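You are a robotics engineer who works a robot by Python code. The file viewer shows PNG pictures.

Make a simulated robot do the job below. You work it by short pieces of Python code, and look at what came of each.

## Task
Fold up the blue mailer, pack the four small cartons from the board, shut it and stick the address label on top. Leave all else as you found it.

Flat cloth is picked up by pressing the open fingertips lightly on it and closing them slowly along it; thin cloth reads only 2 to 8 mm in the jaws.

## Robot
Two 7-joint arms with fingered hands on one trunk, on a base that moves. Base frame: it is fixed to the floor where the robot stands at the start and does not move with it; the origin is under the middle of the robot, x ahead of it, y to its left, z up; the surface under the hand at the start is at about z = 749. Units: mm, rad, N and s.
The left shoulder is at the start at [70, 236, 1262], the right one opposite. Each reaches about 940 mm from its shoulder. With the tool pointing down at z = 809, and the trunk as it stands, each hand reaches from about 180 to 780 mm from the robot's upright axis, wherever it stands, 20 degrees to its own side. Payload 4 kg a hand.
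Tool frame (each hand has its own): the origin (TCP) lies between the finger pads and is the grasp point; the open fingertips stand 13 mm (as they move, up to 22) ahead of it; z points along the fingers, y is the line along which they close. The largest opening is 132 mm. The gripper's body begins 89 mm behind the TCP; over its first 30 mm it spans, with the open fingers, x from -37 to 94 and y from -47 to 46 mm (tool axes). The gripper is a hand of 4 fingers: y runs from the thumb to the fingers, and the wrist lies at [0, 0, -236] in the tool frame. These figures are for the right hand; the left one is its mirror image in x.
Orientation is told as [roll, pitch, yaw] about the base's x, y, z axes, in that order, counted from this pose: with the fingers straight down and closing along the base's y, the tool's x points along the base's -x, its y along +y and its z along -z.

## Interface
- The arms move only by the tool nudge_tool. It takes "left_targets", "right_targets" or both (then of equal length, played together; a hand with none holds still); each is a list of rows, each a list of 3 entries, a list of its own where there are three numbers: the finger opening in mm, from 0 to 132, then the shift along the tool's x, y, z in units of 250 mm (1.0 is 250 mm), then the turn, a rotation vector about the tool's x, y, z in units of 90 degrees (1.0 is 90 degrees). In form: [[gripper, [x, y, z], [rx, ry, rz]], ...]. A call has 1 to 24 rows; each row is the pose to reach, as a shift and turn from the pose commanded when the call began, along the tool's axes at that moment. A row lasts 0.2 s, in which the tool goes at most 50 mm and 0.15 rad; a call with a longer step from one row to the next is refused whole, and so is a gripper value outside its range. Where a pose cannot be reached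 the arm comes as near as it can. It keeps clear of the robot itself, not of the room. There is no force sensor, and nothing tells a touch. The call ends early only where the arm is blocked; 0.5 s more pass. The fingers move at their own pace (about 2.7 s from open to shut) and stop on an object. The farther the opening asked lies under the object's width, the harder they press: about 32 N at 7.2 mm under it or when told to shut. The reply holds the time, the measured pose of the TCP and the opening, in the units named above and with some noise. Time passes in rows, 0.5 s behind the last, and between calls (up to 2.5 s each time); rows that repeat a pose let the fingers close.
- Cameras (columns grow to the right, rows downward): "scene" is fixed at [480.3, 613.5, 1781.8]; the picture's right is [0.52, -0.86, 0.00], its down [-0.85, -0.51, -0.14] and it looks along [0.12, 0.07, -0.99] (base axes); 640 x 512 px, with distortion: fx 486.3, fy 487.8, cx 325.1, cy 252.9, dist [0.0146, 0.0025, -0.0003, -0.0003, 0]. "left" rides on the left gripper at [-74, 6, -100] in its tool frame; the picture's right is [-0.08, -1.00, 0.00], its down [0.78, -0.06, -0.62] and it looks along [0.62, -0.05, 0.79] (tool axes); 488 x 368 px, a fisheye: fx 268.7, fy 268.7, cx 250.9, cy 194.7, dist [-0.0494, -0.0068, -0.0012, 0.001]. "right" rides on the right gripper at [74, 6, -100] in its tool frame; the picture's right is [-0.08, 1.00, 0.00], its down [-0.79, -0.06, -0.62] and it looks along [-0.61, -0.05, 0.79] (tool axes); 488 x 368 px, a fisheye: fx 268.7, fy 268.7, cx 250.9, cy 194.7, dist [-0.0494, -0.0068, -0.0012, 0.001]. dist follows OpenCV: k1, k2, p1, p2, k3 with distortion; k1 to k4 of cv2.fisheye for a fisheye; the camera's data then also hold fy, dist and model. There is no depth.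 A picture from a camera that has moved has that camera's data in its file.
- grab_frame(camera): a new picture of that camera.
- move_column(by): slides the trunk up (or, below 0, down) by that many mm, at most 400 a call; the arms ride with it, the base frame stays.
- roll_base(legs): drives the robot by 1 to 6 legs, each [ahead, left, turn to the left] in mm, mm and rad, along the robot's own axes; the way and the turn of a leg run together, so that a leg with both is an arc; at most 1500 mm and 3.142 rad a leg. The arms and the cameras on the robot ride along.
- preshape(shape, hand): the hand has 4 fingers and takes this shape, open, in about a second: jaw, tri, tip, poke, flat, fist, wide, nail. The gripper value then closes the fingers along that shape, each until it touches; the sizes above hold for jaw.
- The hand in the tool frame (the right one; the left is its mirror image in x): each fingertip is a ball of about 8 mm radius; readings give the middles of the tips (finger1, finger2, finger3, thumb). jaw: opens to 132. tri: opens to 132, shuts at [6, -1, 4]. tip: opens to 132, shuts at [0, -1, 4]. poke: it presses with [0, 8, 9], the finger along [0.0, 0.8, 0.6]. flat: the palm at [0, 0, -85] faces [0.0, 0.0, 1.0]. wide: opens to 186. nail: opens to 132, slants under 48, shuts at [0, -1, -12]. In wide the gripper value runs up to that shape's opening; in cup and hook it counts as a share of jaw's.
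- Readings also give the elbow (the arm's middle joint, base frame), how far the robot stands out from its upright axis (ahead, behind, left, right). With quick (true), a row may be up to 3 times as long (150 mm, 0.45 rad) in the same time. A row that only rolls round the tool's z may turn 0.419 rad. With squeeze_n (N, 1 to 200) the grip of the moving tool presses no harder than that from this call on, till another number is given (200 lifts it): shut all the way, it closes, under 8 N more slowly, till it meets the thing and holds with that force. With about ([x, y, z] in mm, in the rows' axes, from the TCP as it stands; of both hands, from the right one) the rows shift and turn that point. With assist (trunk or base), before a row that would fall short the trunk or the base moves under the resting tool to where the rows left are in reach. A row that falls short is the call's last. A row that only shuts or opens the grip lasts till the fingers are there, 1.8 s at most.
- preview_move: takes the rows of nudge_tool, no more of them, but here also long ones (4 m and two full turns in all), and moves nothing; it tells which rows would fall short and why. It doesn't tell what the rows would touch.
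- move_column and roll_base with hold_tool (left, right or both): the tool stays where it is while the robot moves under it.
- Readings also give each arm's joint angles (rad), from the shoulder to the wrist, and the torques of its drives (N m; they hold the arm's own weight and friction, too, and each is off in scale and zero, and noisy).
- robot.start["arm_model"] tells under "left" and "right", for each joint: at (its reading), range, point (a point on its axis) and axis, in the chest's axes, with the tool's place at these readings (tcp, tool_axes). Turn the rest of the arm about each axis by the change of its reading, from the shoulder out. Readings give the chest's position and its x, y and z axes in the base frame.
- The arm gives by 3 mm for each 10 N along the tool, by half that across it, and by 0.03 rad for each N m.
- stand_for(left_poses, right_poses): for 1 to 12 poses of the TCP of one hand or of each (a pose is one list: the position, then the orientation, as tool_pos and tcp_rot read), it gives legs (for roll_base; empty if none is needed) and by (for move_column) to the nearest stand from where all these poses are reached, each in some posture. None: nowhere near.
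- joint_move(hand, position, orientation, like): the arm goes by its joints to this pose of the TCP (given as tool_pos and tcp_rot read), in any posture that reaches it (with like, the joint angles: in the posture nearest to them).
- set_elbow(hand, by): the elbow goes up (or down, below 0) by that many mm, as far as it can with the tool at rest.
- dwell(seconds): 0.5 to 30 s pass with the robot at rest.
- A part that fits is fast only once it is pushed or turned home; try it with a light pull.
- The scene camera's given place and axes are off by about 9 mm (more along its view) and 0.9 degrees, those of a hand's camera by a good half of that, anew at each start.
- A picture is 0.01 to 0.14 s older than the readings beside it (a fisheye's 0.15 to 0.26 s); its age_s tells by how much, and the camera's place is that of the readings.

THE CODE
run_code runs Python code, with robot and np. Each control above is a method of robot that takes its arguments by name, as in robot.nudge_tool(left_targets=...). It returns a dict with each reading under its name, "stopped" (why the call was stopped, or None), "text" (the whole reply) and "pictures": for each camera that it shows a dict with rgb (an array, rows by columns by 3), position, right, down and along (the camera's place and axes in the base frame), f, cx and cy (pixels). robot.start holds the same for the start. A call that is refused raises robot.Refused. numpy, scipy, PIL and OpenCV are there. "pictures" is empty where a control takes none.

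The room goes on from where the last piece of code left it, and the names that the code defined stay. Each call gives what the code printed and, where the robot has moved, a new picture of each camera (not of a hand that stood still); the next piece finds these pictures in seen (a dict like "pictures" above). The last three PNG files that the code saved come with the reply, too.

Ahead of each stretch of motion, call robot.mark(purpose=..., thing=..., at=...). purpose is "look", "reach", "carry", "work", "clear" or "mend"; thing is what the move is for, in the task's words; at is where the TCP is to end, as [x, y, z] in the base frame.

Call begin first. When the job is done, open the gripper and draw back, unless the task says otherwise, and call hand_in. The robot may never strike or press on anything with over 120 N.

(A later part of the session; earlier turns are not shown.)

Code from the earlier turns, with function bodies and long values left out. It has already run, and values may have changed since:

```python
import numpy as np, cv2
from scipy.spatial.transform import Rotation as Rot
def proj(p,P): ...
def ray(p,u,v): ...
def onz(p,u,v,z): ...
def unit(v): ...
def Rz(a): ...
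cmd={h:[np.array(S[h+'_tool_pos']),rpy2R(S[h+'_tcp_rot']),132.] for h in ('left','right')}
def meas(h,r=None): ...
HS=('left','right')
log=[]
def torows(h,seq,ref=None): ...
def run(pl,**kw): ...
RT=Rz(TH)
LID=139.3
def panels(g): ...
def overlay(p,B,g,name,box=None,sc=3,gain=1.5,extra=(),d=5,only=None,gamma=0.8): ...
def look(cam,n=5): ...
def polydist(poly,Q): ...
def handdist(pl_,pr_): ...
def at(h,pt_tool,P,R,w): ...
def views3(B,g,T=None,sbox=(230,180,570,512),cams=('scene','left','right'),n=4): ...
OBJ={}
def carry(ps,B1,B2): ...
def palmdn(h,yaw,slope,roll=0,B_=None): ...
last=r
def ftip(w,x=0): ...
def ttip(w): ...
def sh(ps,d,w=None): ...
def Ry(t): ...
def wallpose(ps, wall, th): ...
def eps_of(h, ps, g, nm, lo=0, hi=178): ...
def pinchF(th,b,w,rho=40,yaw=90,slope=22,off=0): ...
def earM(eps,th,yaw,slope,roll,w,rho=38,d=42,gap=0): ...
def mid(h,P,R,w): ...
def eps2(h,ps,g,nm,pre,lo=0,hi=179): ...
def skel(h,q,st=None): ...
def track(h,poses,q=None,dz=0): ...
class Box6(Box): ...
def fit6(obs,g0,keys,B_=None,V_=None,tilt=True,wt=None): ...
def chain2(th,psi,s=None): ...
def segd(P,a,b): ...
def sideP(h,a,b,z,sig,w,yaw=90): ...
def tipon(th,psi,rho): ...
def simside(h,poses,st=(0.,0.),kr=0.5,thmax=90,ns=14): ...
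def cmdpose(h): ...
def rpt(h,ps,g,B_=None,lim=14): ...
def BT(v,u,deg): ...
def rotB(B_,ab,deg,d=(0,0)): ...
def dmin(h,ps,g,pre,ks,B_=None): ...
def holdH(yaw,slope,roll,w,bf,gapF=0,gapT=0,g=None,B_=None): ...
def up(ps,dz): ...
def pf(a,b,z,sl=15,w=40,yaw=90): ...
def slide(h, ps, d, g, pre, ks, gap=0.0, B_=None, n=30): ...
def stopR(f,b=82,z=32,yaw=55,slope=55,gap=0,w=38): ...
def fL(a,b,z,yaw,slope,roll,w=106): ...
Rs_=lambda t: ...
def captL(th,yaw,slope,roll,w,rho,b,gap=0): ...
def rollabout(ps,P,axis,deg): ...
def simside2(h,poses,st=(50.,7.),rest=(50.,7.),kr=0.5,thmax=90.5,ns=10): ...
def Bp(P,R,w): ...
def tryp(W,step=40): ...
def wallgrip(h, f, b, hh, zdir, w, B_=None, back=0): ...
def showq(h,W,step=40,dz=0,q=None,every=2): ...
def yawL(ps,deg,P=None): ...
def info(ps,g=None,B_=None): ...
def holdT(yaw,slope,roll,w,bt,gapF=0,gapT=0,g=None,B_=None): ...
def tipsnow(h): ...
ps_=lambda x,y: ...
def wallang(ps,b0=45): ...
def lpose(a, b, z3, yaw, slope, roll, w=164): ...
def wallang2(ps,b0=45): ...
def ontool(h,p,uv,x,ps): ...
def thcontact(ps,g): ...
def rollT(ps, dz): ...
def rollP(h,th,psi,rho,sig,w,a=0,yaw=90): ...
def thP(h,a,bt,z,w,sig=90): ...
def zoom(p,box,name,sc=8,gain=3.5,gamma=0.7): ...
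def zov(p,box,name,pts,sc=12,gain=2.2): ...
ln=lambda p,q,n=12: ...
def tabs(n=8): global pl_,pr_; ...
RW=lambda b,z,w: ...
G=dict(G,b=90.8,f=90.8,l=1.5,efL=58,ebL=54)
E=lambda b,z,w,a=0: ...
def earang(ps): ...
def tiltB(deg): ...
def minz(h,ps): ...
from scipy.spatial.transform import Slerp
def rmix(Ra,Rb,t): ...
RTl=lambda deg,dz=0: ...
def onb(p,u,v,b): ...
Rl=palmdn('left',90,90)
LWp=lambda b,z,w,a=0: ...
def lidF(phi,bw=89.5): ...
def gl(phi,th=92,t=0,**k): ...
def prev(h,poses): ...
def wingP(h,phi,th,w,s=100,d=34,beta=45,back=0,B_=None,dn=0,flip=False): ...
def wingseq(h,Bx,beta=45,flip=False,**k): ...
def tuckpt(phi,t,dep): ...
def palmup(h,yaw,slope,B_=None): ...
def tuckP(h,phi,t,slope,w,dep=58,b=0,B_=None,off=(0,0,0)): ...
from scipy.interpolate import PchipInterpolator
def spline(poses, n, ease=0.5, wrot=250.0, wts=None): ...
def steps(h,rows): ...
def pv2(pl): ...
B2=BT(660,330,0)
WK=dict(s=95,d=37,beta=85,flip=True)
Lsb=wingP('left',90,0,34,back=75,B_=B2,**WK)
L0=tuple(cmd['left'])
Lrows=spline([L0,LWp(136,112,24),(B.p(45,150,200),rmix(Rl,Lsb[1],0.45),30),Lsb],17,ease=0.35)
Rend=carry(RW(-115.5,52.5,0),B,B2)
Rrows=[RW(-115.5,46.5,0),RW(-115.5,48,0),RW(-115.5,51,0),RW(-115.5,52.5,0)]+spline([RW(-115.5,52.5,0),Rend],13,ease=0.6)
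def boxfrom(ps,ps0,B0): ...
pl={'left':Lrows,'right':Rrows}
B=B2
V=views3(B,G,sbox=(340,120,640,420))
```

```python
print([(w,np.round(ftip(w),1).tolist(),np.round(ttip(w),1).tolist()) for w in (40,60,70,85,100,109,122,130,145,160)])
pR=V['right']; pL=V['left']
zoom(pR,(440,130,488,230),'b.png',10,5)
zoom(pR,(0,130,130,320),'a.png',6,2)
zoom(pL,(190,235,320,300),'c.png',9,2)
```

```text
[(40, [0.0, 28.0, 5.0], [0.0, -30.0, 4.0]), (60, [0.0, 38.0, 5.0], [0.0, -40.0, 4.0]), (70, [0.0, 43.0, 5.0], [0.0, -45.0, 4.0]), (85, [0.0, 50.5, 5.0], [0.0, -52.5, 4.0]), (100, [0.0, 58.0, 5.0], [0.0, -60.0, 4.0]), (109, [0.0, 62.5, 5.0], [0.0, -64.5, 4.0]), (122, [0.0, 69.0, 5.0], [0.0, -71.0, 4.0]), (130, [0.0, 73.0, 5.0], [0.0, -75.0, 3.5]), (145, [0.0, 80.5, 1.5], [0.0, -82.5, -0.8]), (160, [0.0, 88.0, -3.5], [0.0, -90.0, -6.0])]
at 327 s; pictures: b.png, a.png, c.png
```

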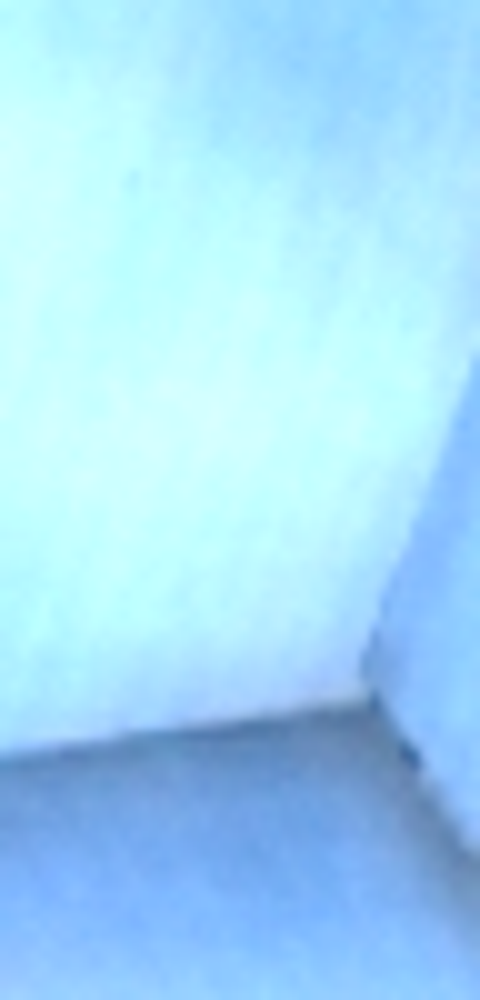

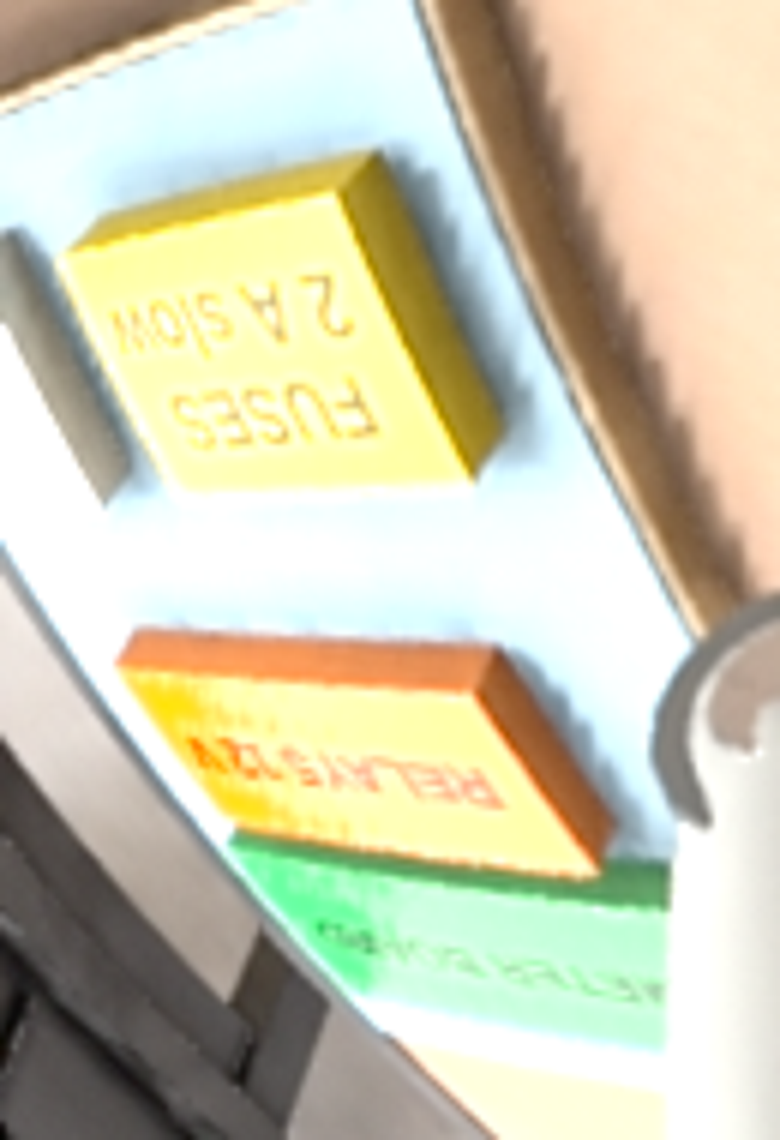

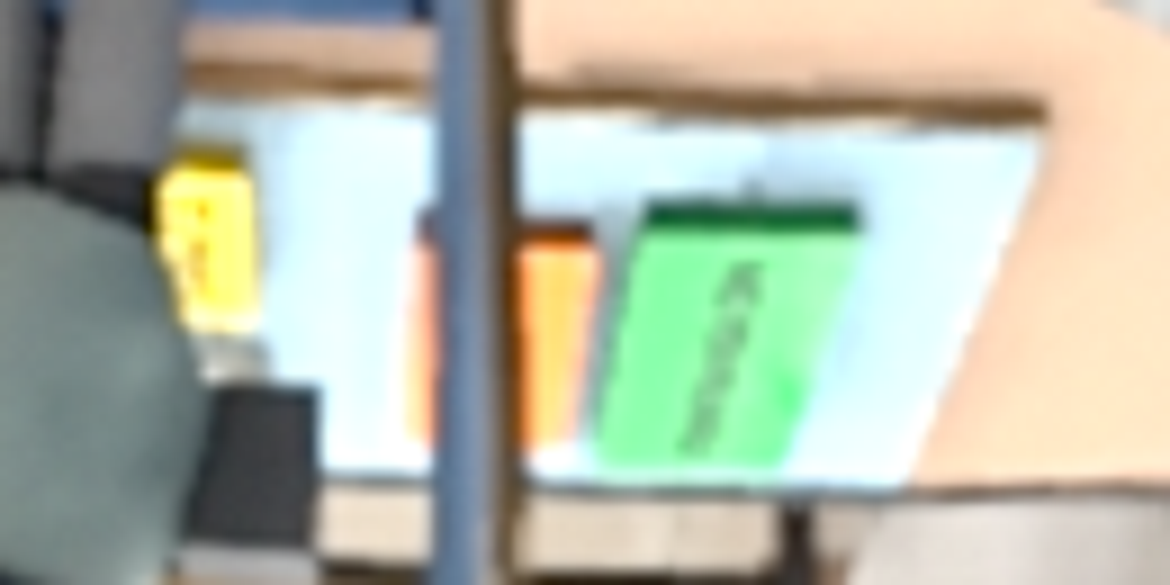

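```python
f=lambda x,y:(x/6,130+y/6)
def vert(p,bot,top,zb):
    Pb=onz(p,*bot,zb); r=ray(p,*top); o=p['position']; lam=((Pb-o)[:2]@r[:2])/(r[:2]@r[:2]); Pt=o+lam*r
    return (Pb@RT).round(1),round(float(Pt[2]-zb),1)
for zb in (759,761,763):
    print(zb,'Y nl',vert(pR,f(378,150),f(337,193),zb),'Y fl',vert(pR,f(503,435),f(474,480),zb),'Y nr',vert(pR,f(100,215),f(58,255),zb))
    print('   O nl',vert(pR,f(497,646),f(476,690),zb),'O nr',vert(pR,f(138,630),f(116,662),zb),'O fl',vert(pR,f(615,832),f(602,877),zb),'W fl',vert(pR,f(130,468),f(105,505),zb))
print('board corner',vert(pR,(197/2.6,304/2.6),(177/2.6,325/2.6),749.3))
for k in ('Y nl','Y fl','Y nr','O nl','O fl','O nr','W fl','G nl','G fl','G fr'): print(k,(OBJ[k]@RT).round(1))
```

```text
759 Y nl (array([650.9,  72.7, 759. ]), 10.2) Y fl (array([696.9,  72.7, 759. ]), 9.6) Y nr (array([651. ,   2.1, 759. ]), 11.5)
   O nl (array([739.4,  46.7, 759. ]), 9.6) O nr (array([741.1, -65.3, 759. ]), 9.7) O fl (array([787.7,  45.9, 759. ]), 9.9) W fl (array([699.7, -28.9, 759. ]), 9.7)
761 Y nl (array([649.9,  74.7, 761. ]), 10.1) Y fl (array([695.3,  74.7, 761. ]), 9.4) Y nr (array([650.1,   5. , 761. ]), 11.3)
   O nl (array([737.2,  49.1, 761. ]), 9.4) O nr (array([738.9, -61.4, 761. ]), 9.5) O fl (array([784.9,  48.2, 761. ]), 9.8) W fl (array([698.1, -25.5, 761. ]), 9.5)
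763 Y nl (array([649. ,  76.7, 763. ]), 10.0) Y fl (array([693.8,  76.7, 763. ]), 9.3) Y nr (array([649.2,   8. , 763. ]), 11.2)
   O nl (array([735.1,  51.5, 763. ]), 9.3) O nr (array([736.7, -57.4, 763. ]), 9.4) O fl (array([782.1,  50.6, 763. ]), 9.6) W fl (array([696.6, -22.1, 763. ]), 9.4)
board corner (array([626.9,  90.3, 749.3]), 11.8)
Y nl [646.3  79.4 774.1]
Y fl [690.6  79.6 773.8]
Y nr [645.2  10.1 775.4]
O nl [729.3  55.1 774.7]
O fl [775.1  55.8 775.4]
O nr [728.5 -53.  775. ]
W fl [693.2 -18.3 774. ]
G nl [782.4  65.1 775.6]
G fl [838.9  65.1 773.2]
G fr [842.7 -64.9 772.7]
at 327 s; pictures: none, as the robot has not moved
```

```python
Tb=BT(0,0,0)
def cartP(v,u,ztip,w,yaw=0,tilt=0,B_=None):
    B_=B_ or Tb; R=B_.R@Rz(np.radians(yaw))@Rot.from_euler('y',-tilt,degrees=True).as_matrix()@np.diag([-1.,1,-1])
    f_,t_=np.array(ftip(w)),np.array(ttip(w)); d=f_-t_; R=R@Rot.from_euler('x',np.arctan2(d[2],d[1])*-1*(w>50)).as_matrix()
    return at('right',(f_+t_)/2,B_.p(v,u,ztip),R,w)
ps=cartP(750,1,22,124); print((np.array([ps[0]+ps[1]@np.array(x) for x in (ftip(124),ttip(124),ftip(124,23))])@RT).round(2))
ps=cartP(750,1,22,124,tilt=3); print(((ps[0]-236*ps[1][:,2])@RT).round(1))
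R0_=tuple(cmd['right'])
way=[(R0_[0],R0_[1],22),(up(R0_,55)[0],R0_[1],44),cartP(668,110,118,78),cartP(728,22,98,110),cartP(750,1,72,124)]
rows=[(R0_[0],R0_[1],22)]+spline(way,17,ease=0.5)
rows=[(p,R,min(124,22+6.2*i)) for i,(p,R,w) in enumerate(rows)]
for i,ps in enumerate(rows):
    s=rpt('right',ps,G,lim=20)
    if s: print(i,s)
pl={'right':rows}; ok=pv2(pl)
```

```text
[[750.   72.  771.3]
 [750.  -70.  771.3]
 [727.   72.  771.3]]
[ 737.4    0.3 1011.5]
0 f1tip/iR:6 thtip/oR:8 f1tip/efR:10 f3tip/ebR:10 th/sR:17
1 f3tip/iR:10 thtip/oR:11 f1tip/efR:13 f3tip/ebR:13 th/sR:14
2 f3tip/iR:13 f1tip/sR:13 thtip/oR:14 f3tip/ebR:17 f1tip/efR:17
18 rows {'right': (np.float64(28.8), 0.002)} every row is in reach
at 327 s; pictures: scene
```

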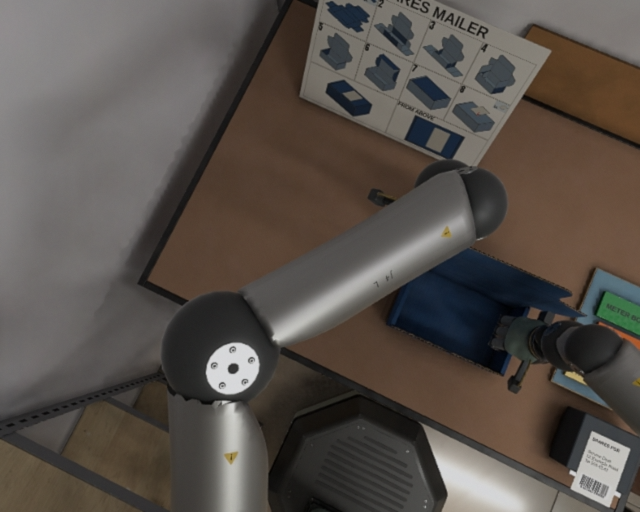

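```python
assert ok
robot.mark(purpose='reach',thing='orange carton (RELAYS 12 V)',at=[float(x) for x in cartP(750,1,20,124)[0]])
r=run(pl)
V=views3(B,G,sbox=(340,120,640,420))
```

```text
t 333.0 stopped None
  >> right joints allow a turn about the tool's z of: [2.618, -4.014]
  left pos [685.2 542.5 997.8] err [ 0.8 -2.  -1.5] rot err [-0.003 -0.    -0.002] w 32.8 elbow [ 410.  670. 1371.] q [ 1.97  0.48 -2.15  1.34 -1.19  0.48 -0.73]
  right pos [745.8  69.9 825.8] err [-1.   0.2 -0. ] rot err [-0.002  0.003 -0.   ] w 124.4 elbow [ 506.  -50. 1256.] q [ 1.6   0.43 -2.13  1.09 -1.08  0.28  0.73]
at 333 s; pictures: scene, right, a.png, b.png, c.png
```

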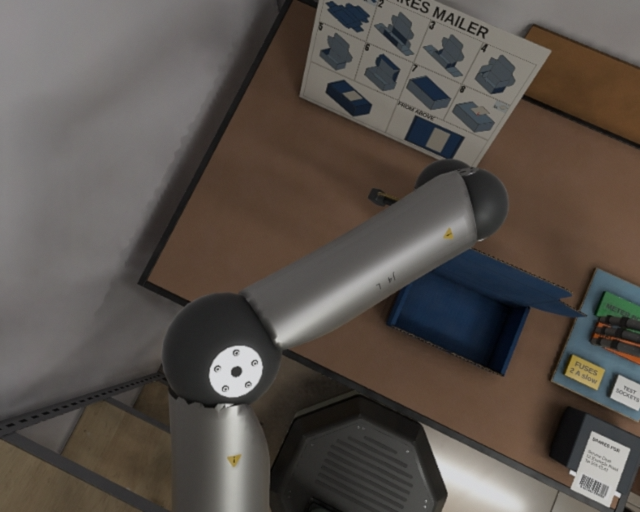

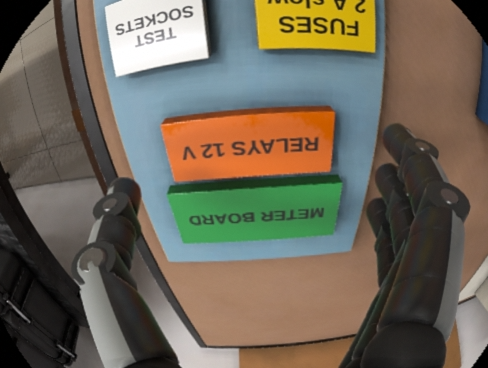

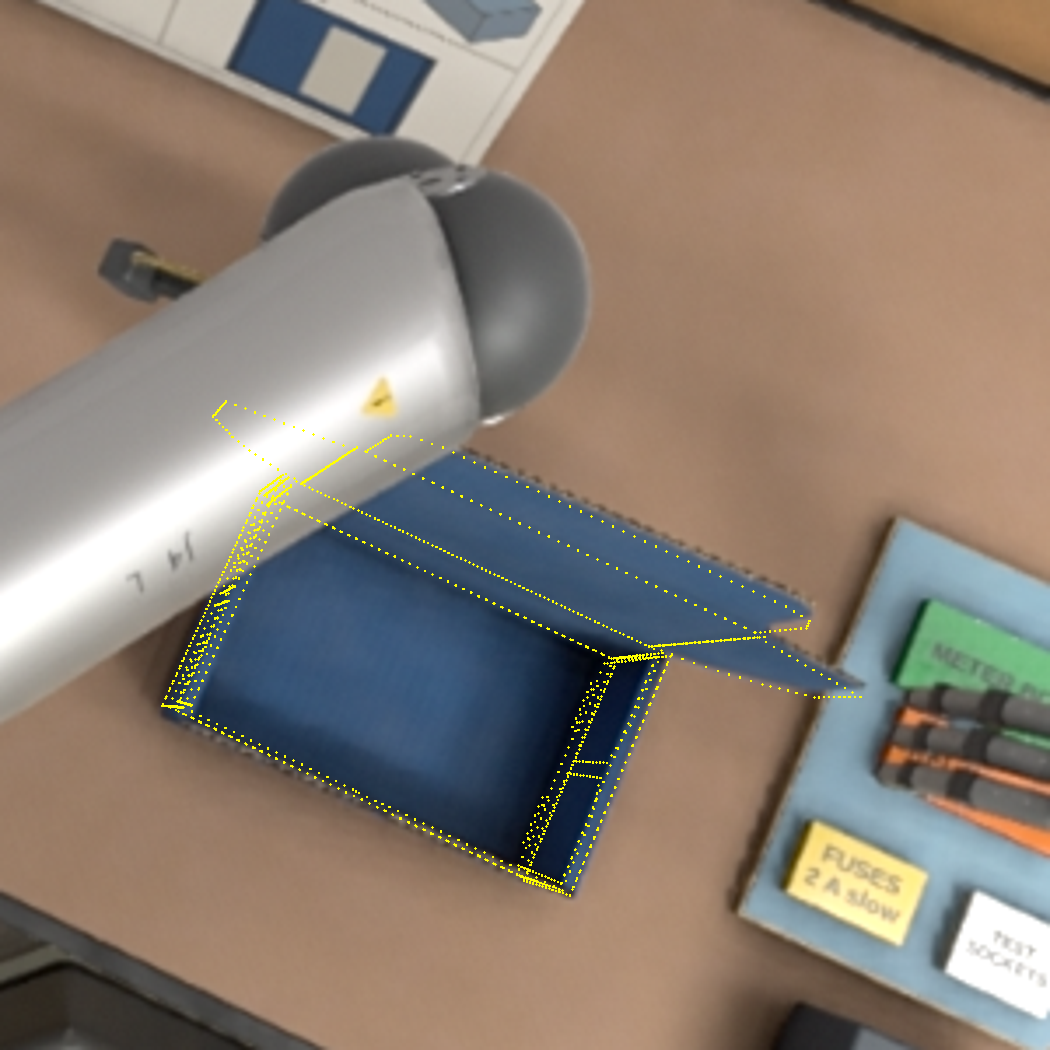

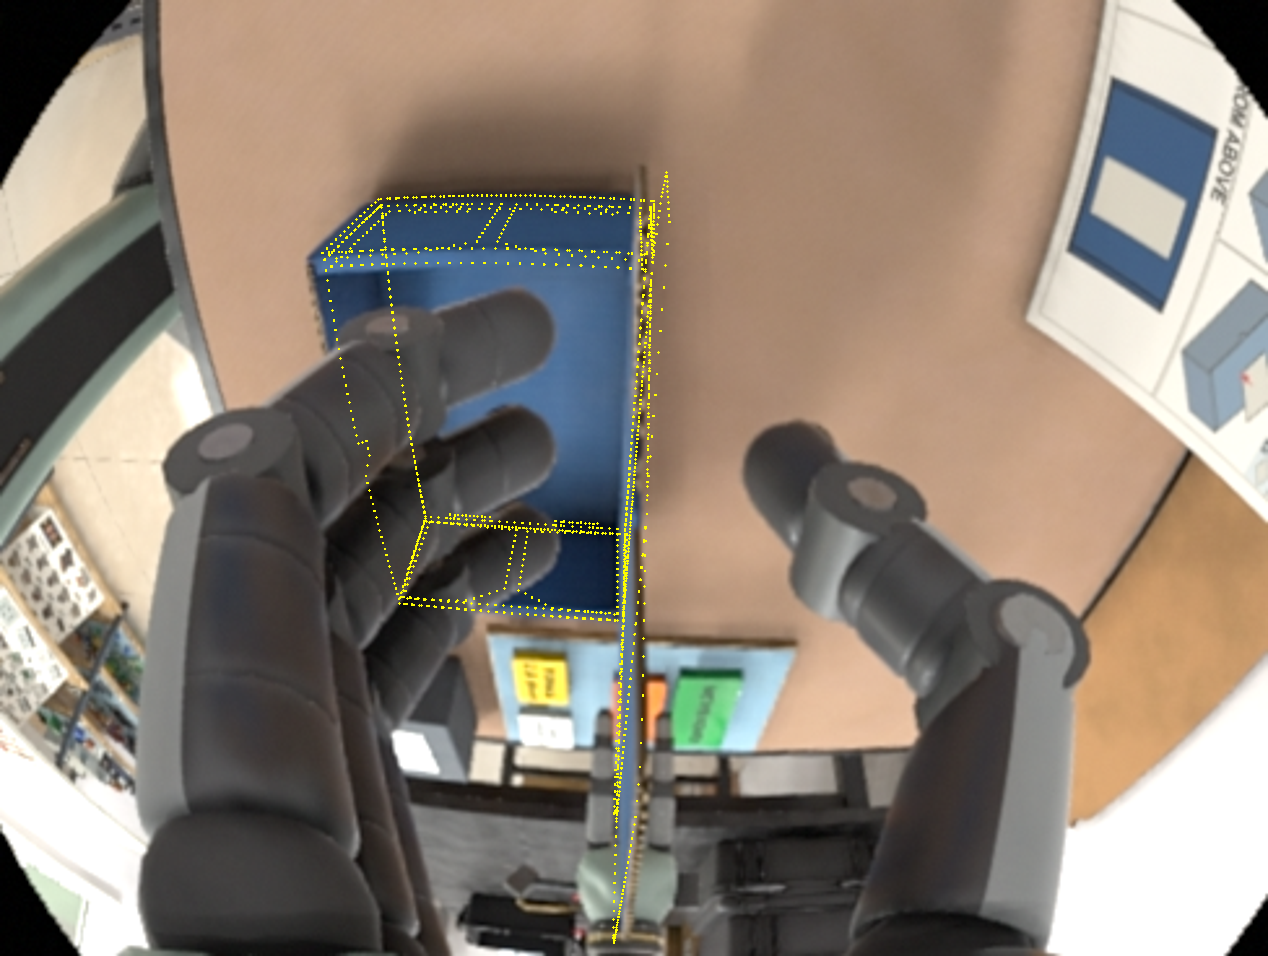

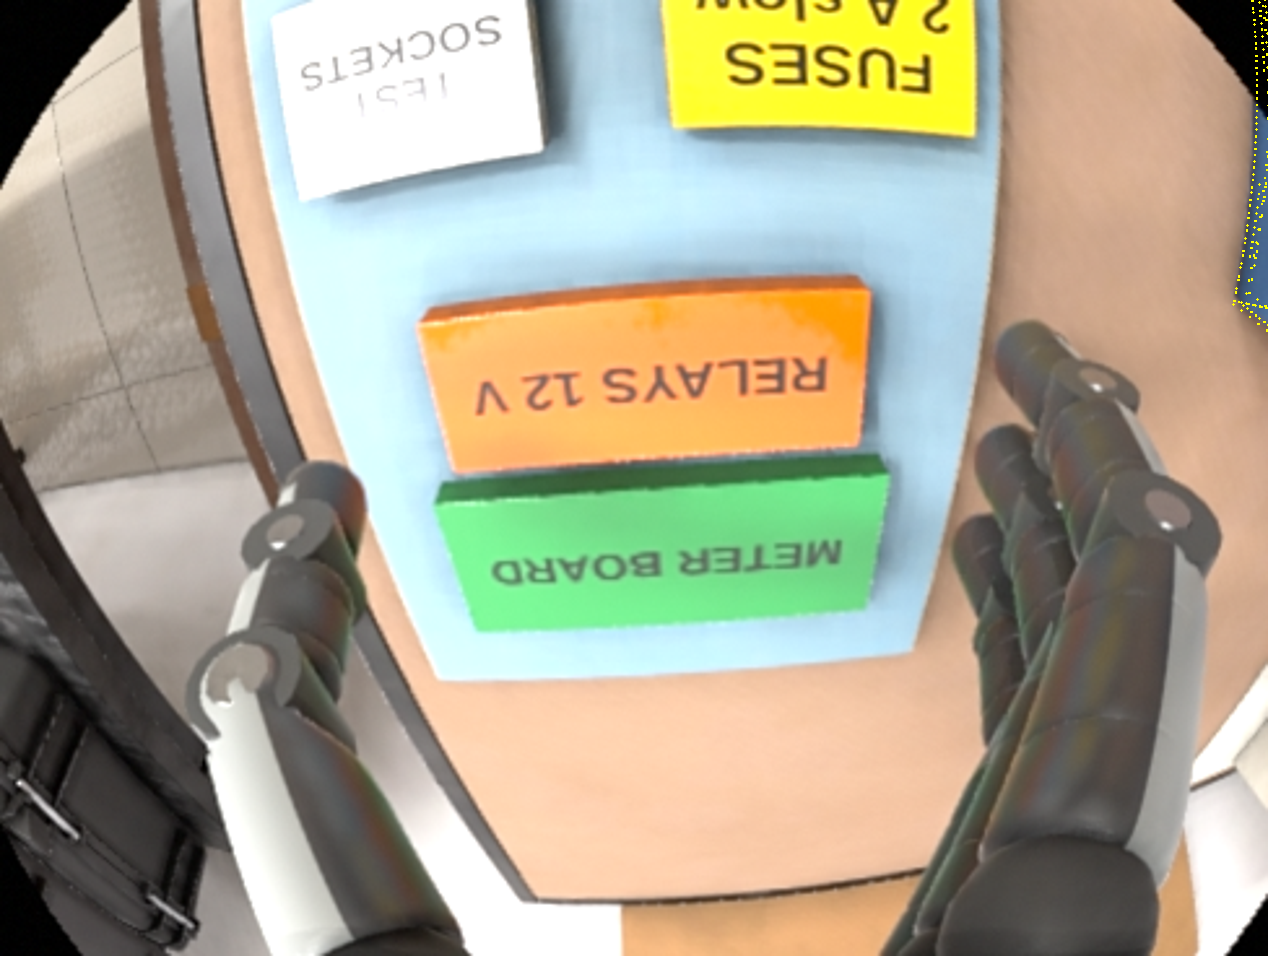

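```python
pR2=V['right']; g=lambda x,y:(x/2.6,y/2.6)
pairs={'O nl':(f(476,690),g(869,289)),'O nr':(f(116,662),g(417,323)),'O fl':(f(602,877),g(859,444)),'Y fl':(f(474,480),g(976,136)),'Y fr':(f(176,492),g(673,127)),'W fl':(f(105,505),g(544,151)),'O nl bot':(f(497,646),g(859,275)),'O nr bot':(f(138,630),g(428,310))}
def tri2(obs):
    A=np.zeros((3,3)); b=np.zeros(3)
    for p,uv in obs:
        r=unit(ray(p,*uv)); M=np.eye(3)-np.outer(r,r); A+=M; b+=M@p['position']
    X=np.linalg.solve(A,b); return X,[round(float(np.linalg.norm(np.cross(X-p['position'],unit(ray(p,*uv))))),1) for p,uv in obs]
for k,(a,b) in pairs.items():
    X,e=tri2([(pR,a),(pR2,b)]); print(k,(X@RT).round(1),e)
```

```text
O nl [731.4  54.  774. ] [1.4, 1.4]
O nr [733.  -55.6 773.4] [1.9, 1.9]
O fl [775.9  55.  775.1] [1.8, 1.8]
Y fl [690.4  79.2 774.8] [1.1, 1.1]
Y fr [690.9   9.  775.4] [0.9, 0.9]
W fl [694.1 -18.9 774.2] [1.1, 1.1]
O nl bot [731.   54.  765.1] [1.5, 1.5]
O nr bot [733.4 -55.4 764.1] [2.0, 2.0]
at 333 s; pictures: none, as the robot has not moved
```

```python
C={'O':[(869,289),(859,444),(455,472),(417,323)],'G':[(889,473),(866,608),(478,632),(435,501)]}
for k,c in C.items():
    X=np.array([onz(pR2,*g(*x),774.5)@RT for x in c]); print(k,X[:,:2].round(1).tolist(),'centre',X.mean(0).round(1),'yaw',np.degrees(np.arctan2(-(X[0]+X[1]-X[2]-X[3])[0],(X[0]+X[1]-X[2]-X[3])[1])).round(1))
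zoom(V['scene'],(375,240,595,390),'a.png',6,3)
zoom(V['left'],(105,50,275,130),'b.png',7,3)
print(panels(G)['oL'],panels(G)['oR'])
```

```text
O [[729.9, 53.1], [774.3, 54.1], [775.4, -55.6], [730.7, -55.8]] centre [752.6  -1.  774.5] yaw 0.5
G [[784.4, 64.1], [838.8, 64.7], [840.1, -64.3], [784.8, -64.0]] centre [812.    0.1 774.5] yaw 0.4
[[-72.5 118.2   1.3]
 [ 72.5 118.2   1.3]
 [ 72.5 118.2  75.6]
 [-72.5 118.2  75.6]] [[ -72.5        -118.2           1.3       ]
 [  72.5        -118.2           1.3       ]
 [  72.5        -119.4967138    75.58868375]
 [ -72.5        -119.4967138    75.58868375]]
at 333 s; pictures: a.png, b.png
```

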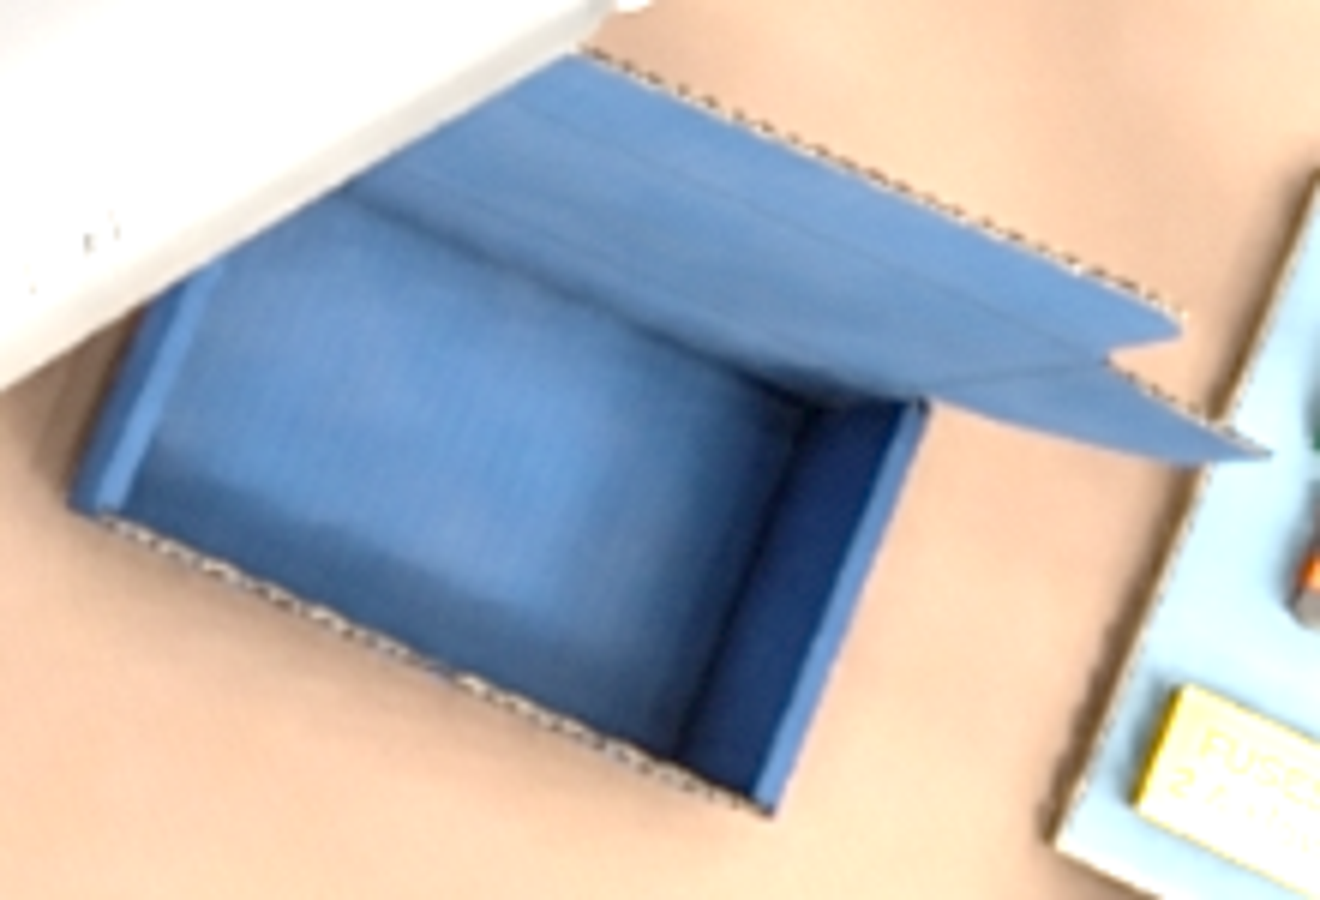

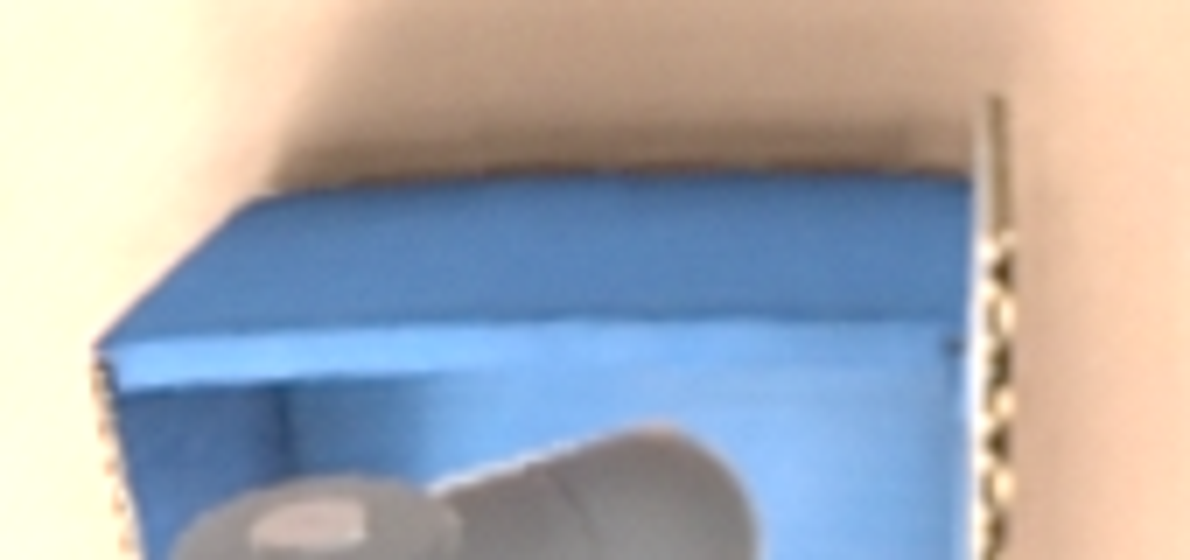

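```python
s6=lambda x,y:(375+x/6,240+y/6); l7=lambda x,y:(105+x/7,50+y/7)
obs=[('scene','oL',0,s6(73,508)),('scene','oR',3,s6(772,813)),('scene','oR',2,s6(927,401)),('left','oL',3,l7(98,350)),('left','oL',0,l7(250,203))]
g_,Bn=fit6(obs,G,[],tilt=False)
print((Bn.o@RT).round(1),np.degrees(np.arctan2((RT.T@Bn.R)[1,0],(RT.T@Bn.R)[0,0])).round(2))
```

```text
{'b': 89, 'f': 89.5, 'efR': 89, 'ebR': 89, 'efL': 90, 'ebL': 90, 'l': 1, 'oR': 89, 'sR': 92, 'iR': 88, 'wL': 0, 'oL': 90, 'sL': 90, 'iL': 90} shift [-3.1 -1.  -0. ] rot [0.   0.   1.76] 
res [-2.5  0.3  0.7  0.6  2.  -0.6 -0.1 -0.3  0.3 -0.5]
[656.9 329.  749.3] 1.76
at 333 s; pictures: none, as the robot has not moved
```

```python
B=BT(656.9,329.0,1.6)
P=lambda z,w:cartP(752.3,-1.2,z,w,yaw=0.5)
rows=[P(58,124),P(42,124),P(30,124),P(24,124),P(22,124)]
r=run({'right':rows})
e=(meas('right')[0]-cmd['right'][0])@RT; print('err',e.round(1))
pR=look('right',4); overlay(pR,B,None,'c.png',sc=2.6,gain=1.3)
```

```text
t 334.3 stopped None
  >> right joints allow a turn about the tool's z of: [2.793, -3.84]
  left pos [685.2 542.5 997.8] err [ 0.8 -2.  -1.5] rot err [-0.003 -0.    -0.002] w 32.8 elbow [ 410.  670. 1371.] q [ 1.97  0.48 -2.15  1.34 -1.19  0.48 -0.73]
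  right pos [749.2  68.3 775.6] err [-0.   0.6 -0.2] rot err [-0.003  0.004 -0.002] w 125.7 elbow [ 509.  -35. 1222.] q [ 1.5   0.37 -2.15  0.95 -1.01  0.28  0.68]
err [ 0.   0.6 -0.2]
at 334 s; pictures: scene, right, c.png
```

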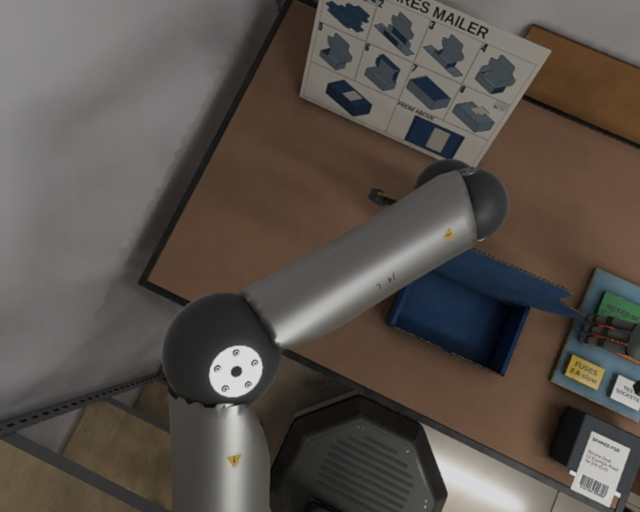

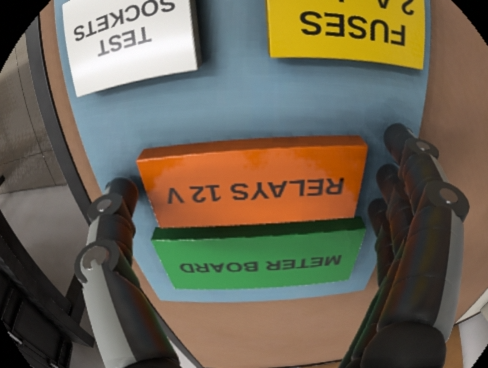

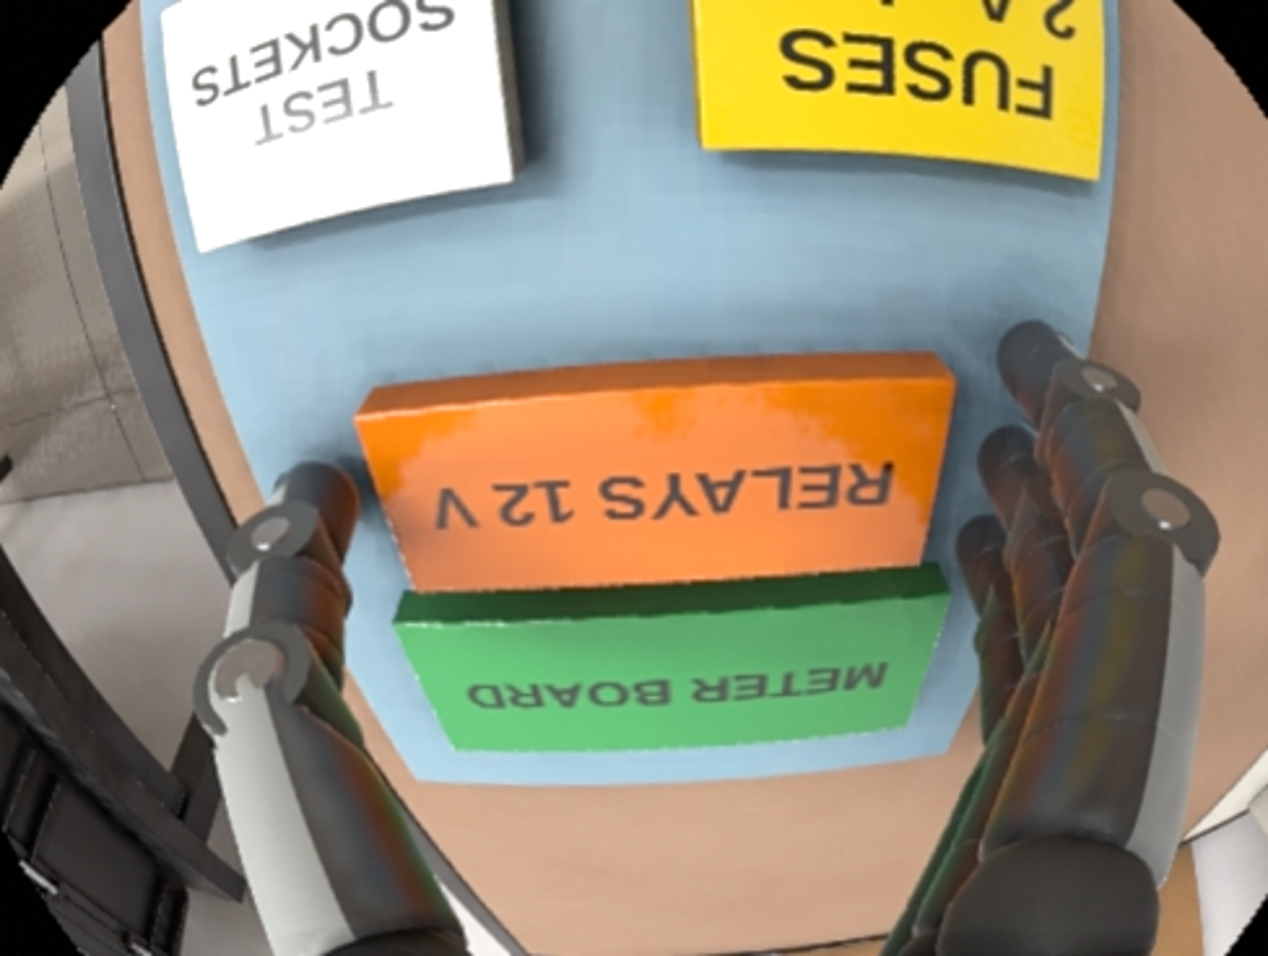

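```python
pR3=pR
pairs={'O nl':((869,289),(955,377)),'O nr':((417,323),(355,415)),'O fl':((859,444),(920,566)),'O fr':((455,472),(414,591)),'O nl b':((859,275),(933,353)),'O nr b':((428,310),(374,389)),'Y fl':((976,136),(1100,180)),'W fr':((301,201),(200,252)),'G nl':((889,473),(950,591)),'G nr':((435,501),(395,624))}
for k,(a,b) in pairs.items():
    X,e=tri2([(pR2,g(*a)),(pR3,g(*b))]); print(k,(X@RT).round(1),e)
m=meas('right'); print((np.array([m[0]+m[1]@np.array(x) for x in last['right_fingertips']])@RT).round(1))
```

```text
O nl [731.5  54.4 770.4] [0.1, 0.1]
O nr [732.7 -57.4 769.9] [0.3, 0.3]
O fl [775.2  54.1 773.4] [0.4, 0.4]
O fr [777.8 -57.1 770.9] [0.1, 0.1]
O nl b [732.8  55.4 756.9] [0.5, 0.5]
O nr b [734.8 -59.1 755.5] [0.3, 0.3]
Y fl [690.3  81.3 769.2] [0.3, 0.3]
W fr [694.5 -83.  768. ] [0.1, 0.1]
G nl [788.6  66.1 769. ] [0.3, 0.3]
G nr [785.7 -64.2 773.5] [0.3, 0.3]
[[729.1  69.9 769.8]
 [751.7  71.2 769.1]
 [774.7  70.5 769.4]
 [752.3 -71.1 770.9]]
at 334 s; pictures: none, as the robot has not moved
```

```python
r=run({'right':[P(20,124),P(18.5,124)]})
e=(meas('right')[0]-cmd['right'][0])@RT; print('err',e.round(1),last['right_joint torques'],log[-2]['right_joint torques'])
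m=meas('right'); print((np.array([m[0]+m[1]@np.array(x) for x in last['right_fingertips']])@RT).round(1))
```

```text
t 335.2 stopped None
  >> right joints allow a turn about the tool's z of: [2.793, -3.84]
  left pos [685.  542.5 997.9] err [ 0.6 -2.  -1.4] rot err [-0.003 -0.002 -0.002] w 32.8 elbow [ 409.  674. 1370.] q [ 1.97  0.48 -2.16  1.34 -1.19  0.48 -0.73]
  right pos [749.5  68.3 772.9] err [0.3 0.6 0.6] rot err [-0.003  0.002 -0.002] w 125.7 elbow [ 509.  -34. 1220.] q [ 1.49  0.37 -2.15  0.94 -1.01  0.29  0.68]
err [0.3 0.6 0.6] [19.88, -0.05, 3.95, -2.04, 0.22, 0.1, 0.34] [22.29, -0.09, 4.27, -2.16, 0.23, 0.04, 0.35]
[[729.4  69.8 767. ]
 [752.   71.2 766.4]
 [775.   70.4 766.7]
 [752.6 -71.1 768.2]]
at 335 s; pictures: scene
```

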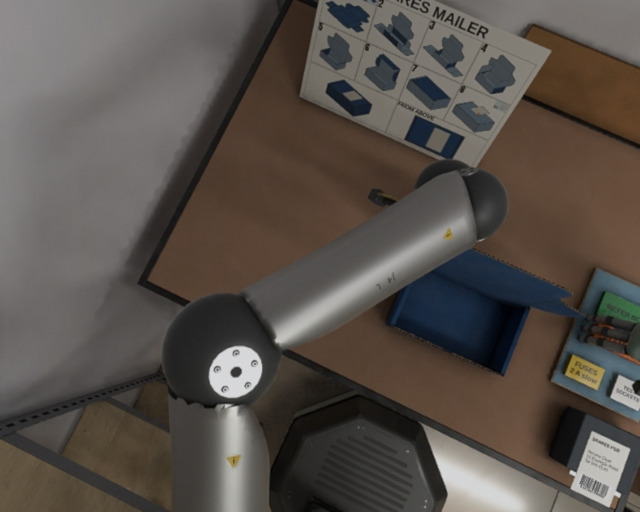

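```python
r=run({'right':[P(18.5,103),P(18.5,103)]},squeeze_n=15)
print(last['right_fingertips'])
robot.mark(purpose='carry',thing='orange carton into the mailer',at=[float(x) for x in cartP(28,0,12,103,B_=B)[0]])
r=run({'right':[P(24,103),P(36,103),P(56,103)]})
pR=look('right',4); overlay(pR,B,None,'c.png',sc=2.6,gain=1.3); print(last['right_fingertips'])
```

```text
t 336.1 stopped None
  >> right joints allow a turn about the tool's z of: [2.793, -3.84]
  left pos [685.  542.8 997.8] err [ 0.6 -1.7 -1.5] rot err [-0.003 -0.    -0.002] w 32.8 elbow [ 409.  674. 1370.] q [ 1.97  0.48 -2.16  1.34 -1.19  0.48 -0.73]
  right pos [749.1  69.9 774. ] err [-0.1  2.2  1.7] rot err [-0.002  0.001  0.001] w 109.0 elbow [ 511.  -34. 1222.] q [ 1.49  0.37 -2.15  0.94 -1.01  0.28  0.68]
[[23.0, 61.1, 5.0], [-0.3, 61.4, 4.9], [-23.4, 59.8, 5.4], [0.1, -67.6, 4.1]]
t 337.2 stopped None
  >> right joints allow a turn about the tool's z of: [2.618, -3.84]
  left pos [685.3 542.5 997.8] err [ 0.9 -2.  -1.5] rot err [-0.003 -0.    -0.002] w 32.8 elbow [ 409.  672. 1371.] q [ 1.96  0.48 -2.16  1.34 -1.19  0.48 -0.73]
  right pos [749.   67.1 809.7] err [-0.2 -0.6 -0.1] rot err [-0.002  0.002 -0.001] w 104.3 elbow [ 508.  -46. 1250.] q [ 1.58  0.41 -2.16  1.04 -1.04  0.3   0.71]
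[[23.2, 57.9, 6.1], [0.4, 58.9, 6.1], [-22.8, 58.7, 5.3], [0.0, -64.9, 4.1]]
at 337 s; pictures: scene, right, c.png
```

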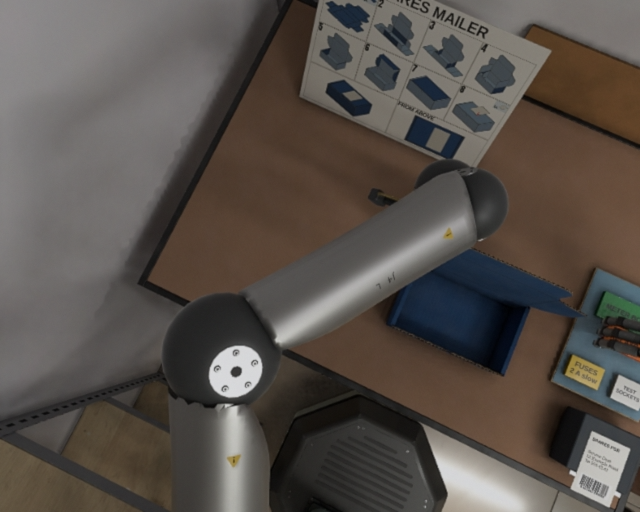

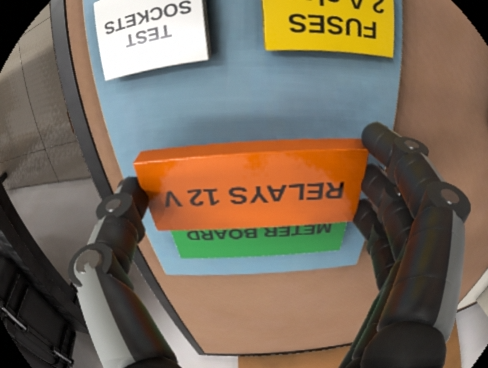

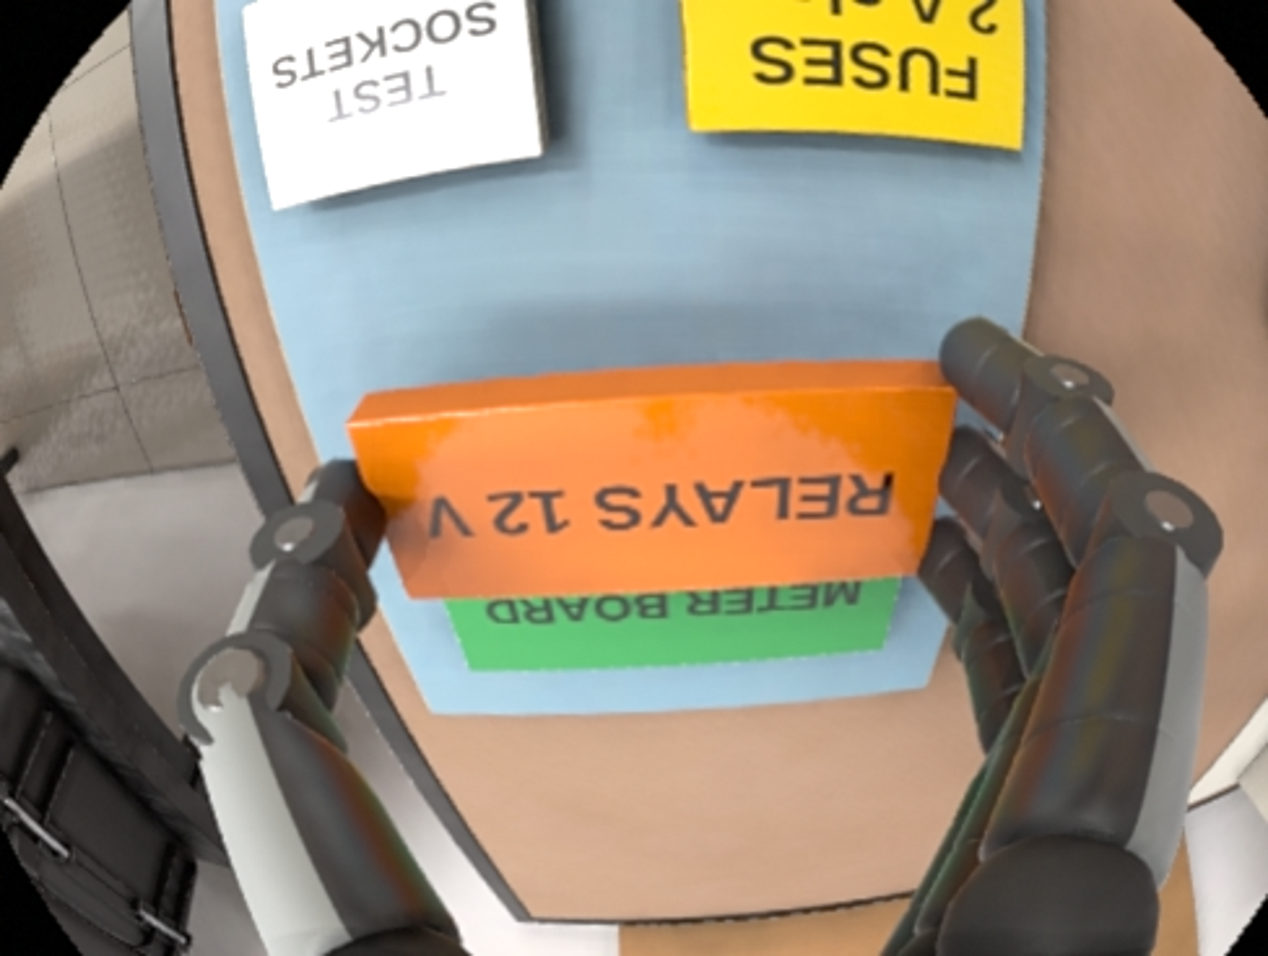

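```python
def cartclear(ps,half,g_=None):
    # min distance of a held carton (half sizes a,b) to the box panels
    pts=np.array([[x,y,z] for x in np.linspace(-half[0],half[0],4) for y in np.linspace(-half[1],half[1],8) for z in (2,13.5)])
    Q=B.inv(ps[0]+pts@ps[1].T); d={k:polydist(p,Q).min()-1.35 for k,p in panels(g_ or G).items() if not k.startswith('slot') and k!='base'}
    k=min(d,key=d.get); return k,round(float(d[k]),1)
def chk(h,rows,half=None,lim=12,g_=None):
    for i,ps in enumerate(rows):
        s=rpt(h,ps,g_ or G,lim=lim); c=cartclear(ps,half,g_) if half is not None else None
        if s or (c and c[1]<lim): print(i,B.inv(ps[0]).round(),s,c)
G.update(b=89.5,l=0.5)
w=103
way=[tuple(cmd['right']),cartP(712,45,98,w),cartP(668,165,116,w,yaw=1),cartP(10,-25,110,w,B_=B,tilt=1.5),cartP(26,0,70,w,B_=B,tilt=3)]
rows=spline(way,14,ease=0.45)+[cartP(27,0,z,w,B_=B,tilt=3) for z in (48,30)]
chk('right',rows,(22.5,55))
pl={'right':rows}; ok=pv2(pl); print(handdist(tuple(cmd['left']),rows[-1]))
```

```text
14 [27.  1. 53.] wrist/t:6 palm/l:11 ('b', 20.1)
15 [27.  1. 35.] wrist/t:6 palm/l:11 ('b', 20.0)
16 rows {'right': (np.float64(36.9), 0.012)} every row is in reach
('palm', 'wrist', 73)
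at 337 s; pictures: scene
```

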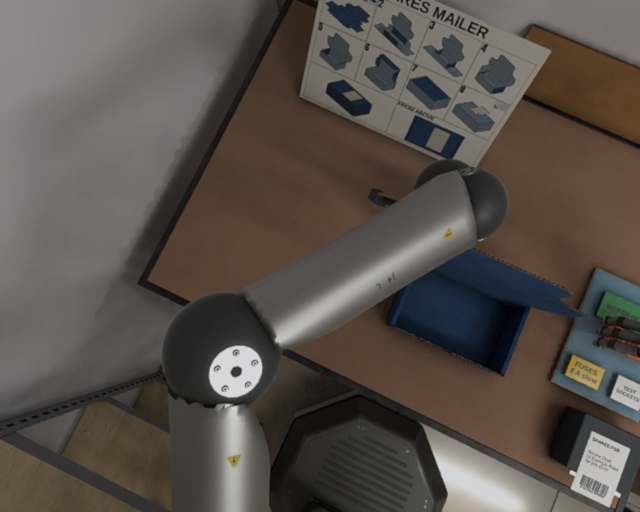

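```python
pL=look('left',8)
zoom(pL,(180,270,300,368),'a.png',10,2.5)
m=meas('right')
def toolpt(p,uv,y=0):
    r=ray(p,*uv)@m[1]; o=(p['position']-m[0])@m[1]; return o+r*(y-o[1])/r[1]
for nm,pt in dict(palm=(-37,0,-105),cam=(74,6,-100),x56=(-56,0,-125)).items():
    uv=proj(pL,m[0]+m[1]@np.array(pt,float))[0]; print(nm,((uv-[180,270])*10).round())
```

```text
palm [804. 608.]
cam [281. 555.]
x56 [895. 692.]
at 337 s; pictures: a.png
```

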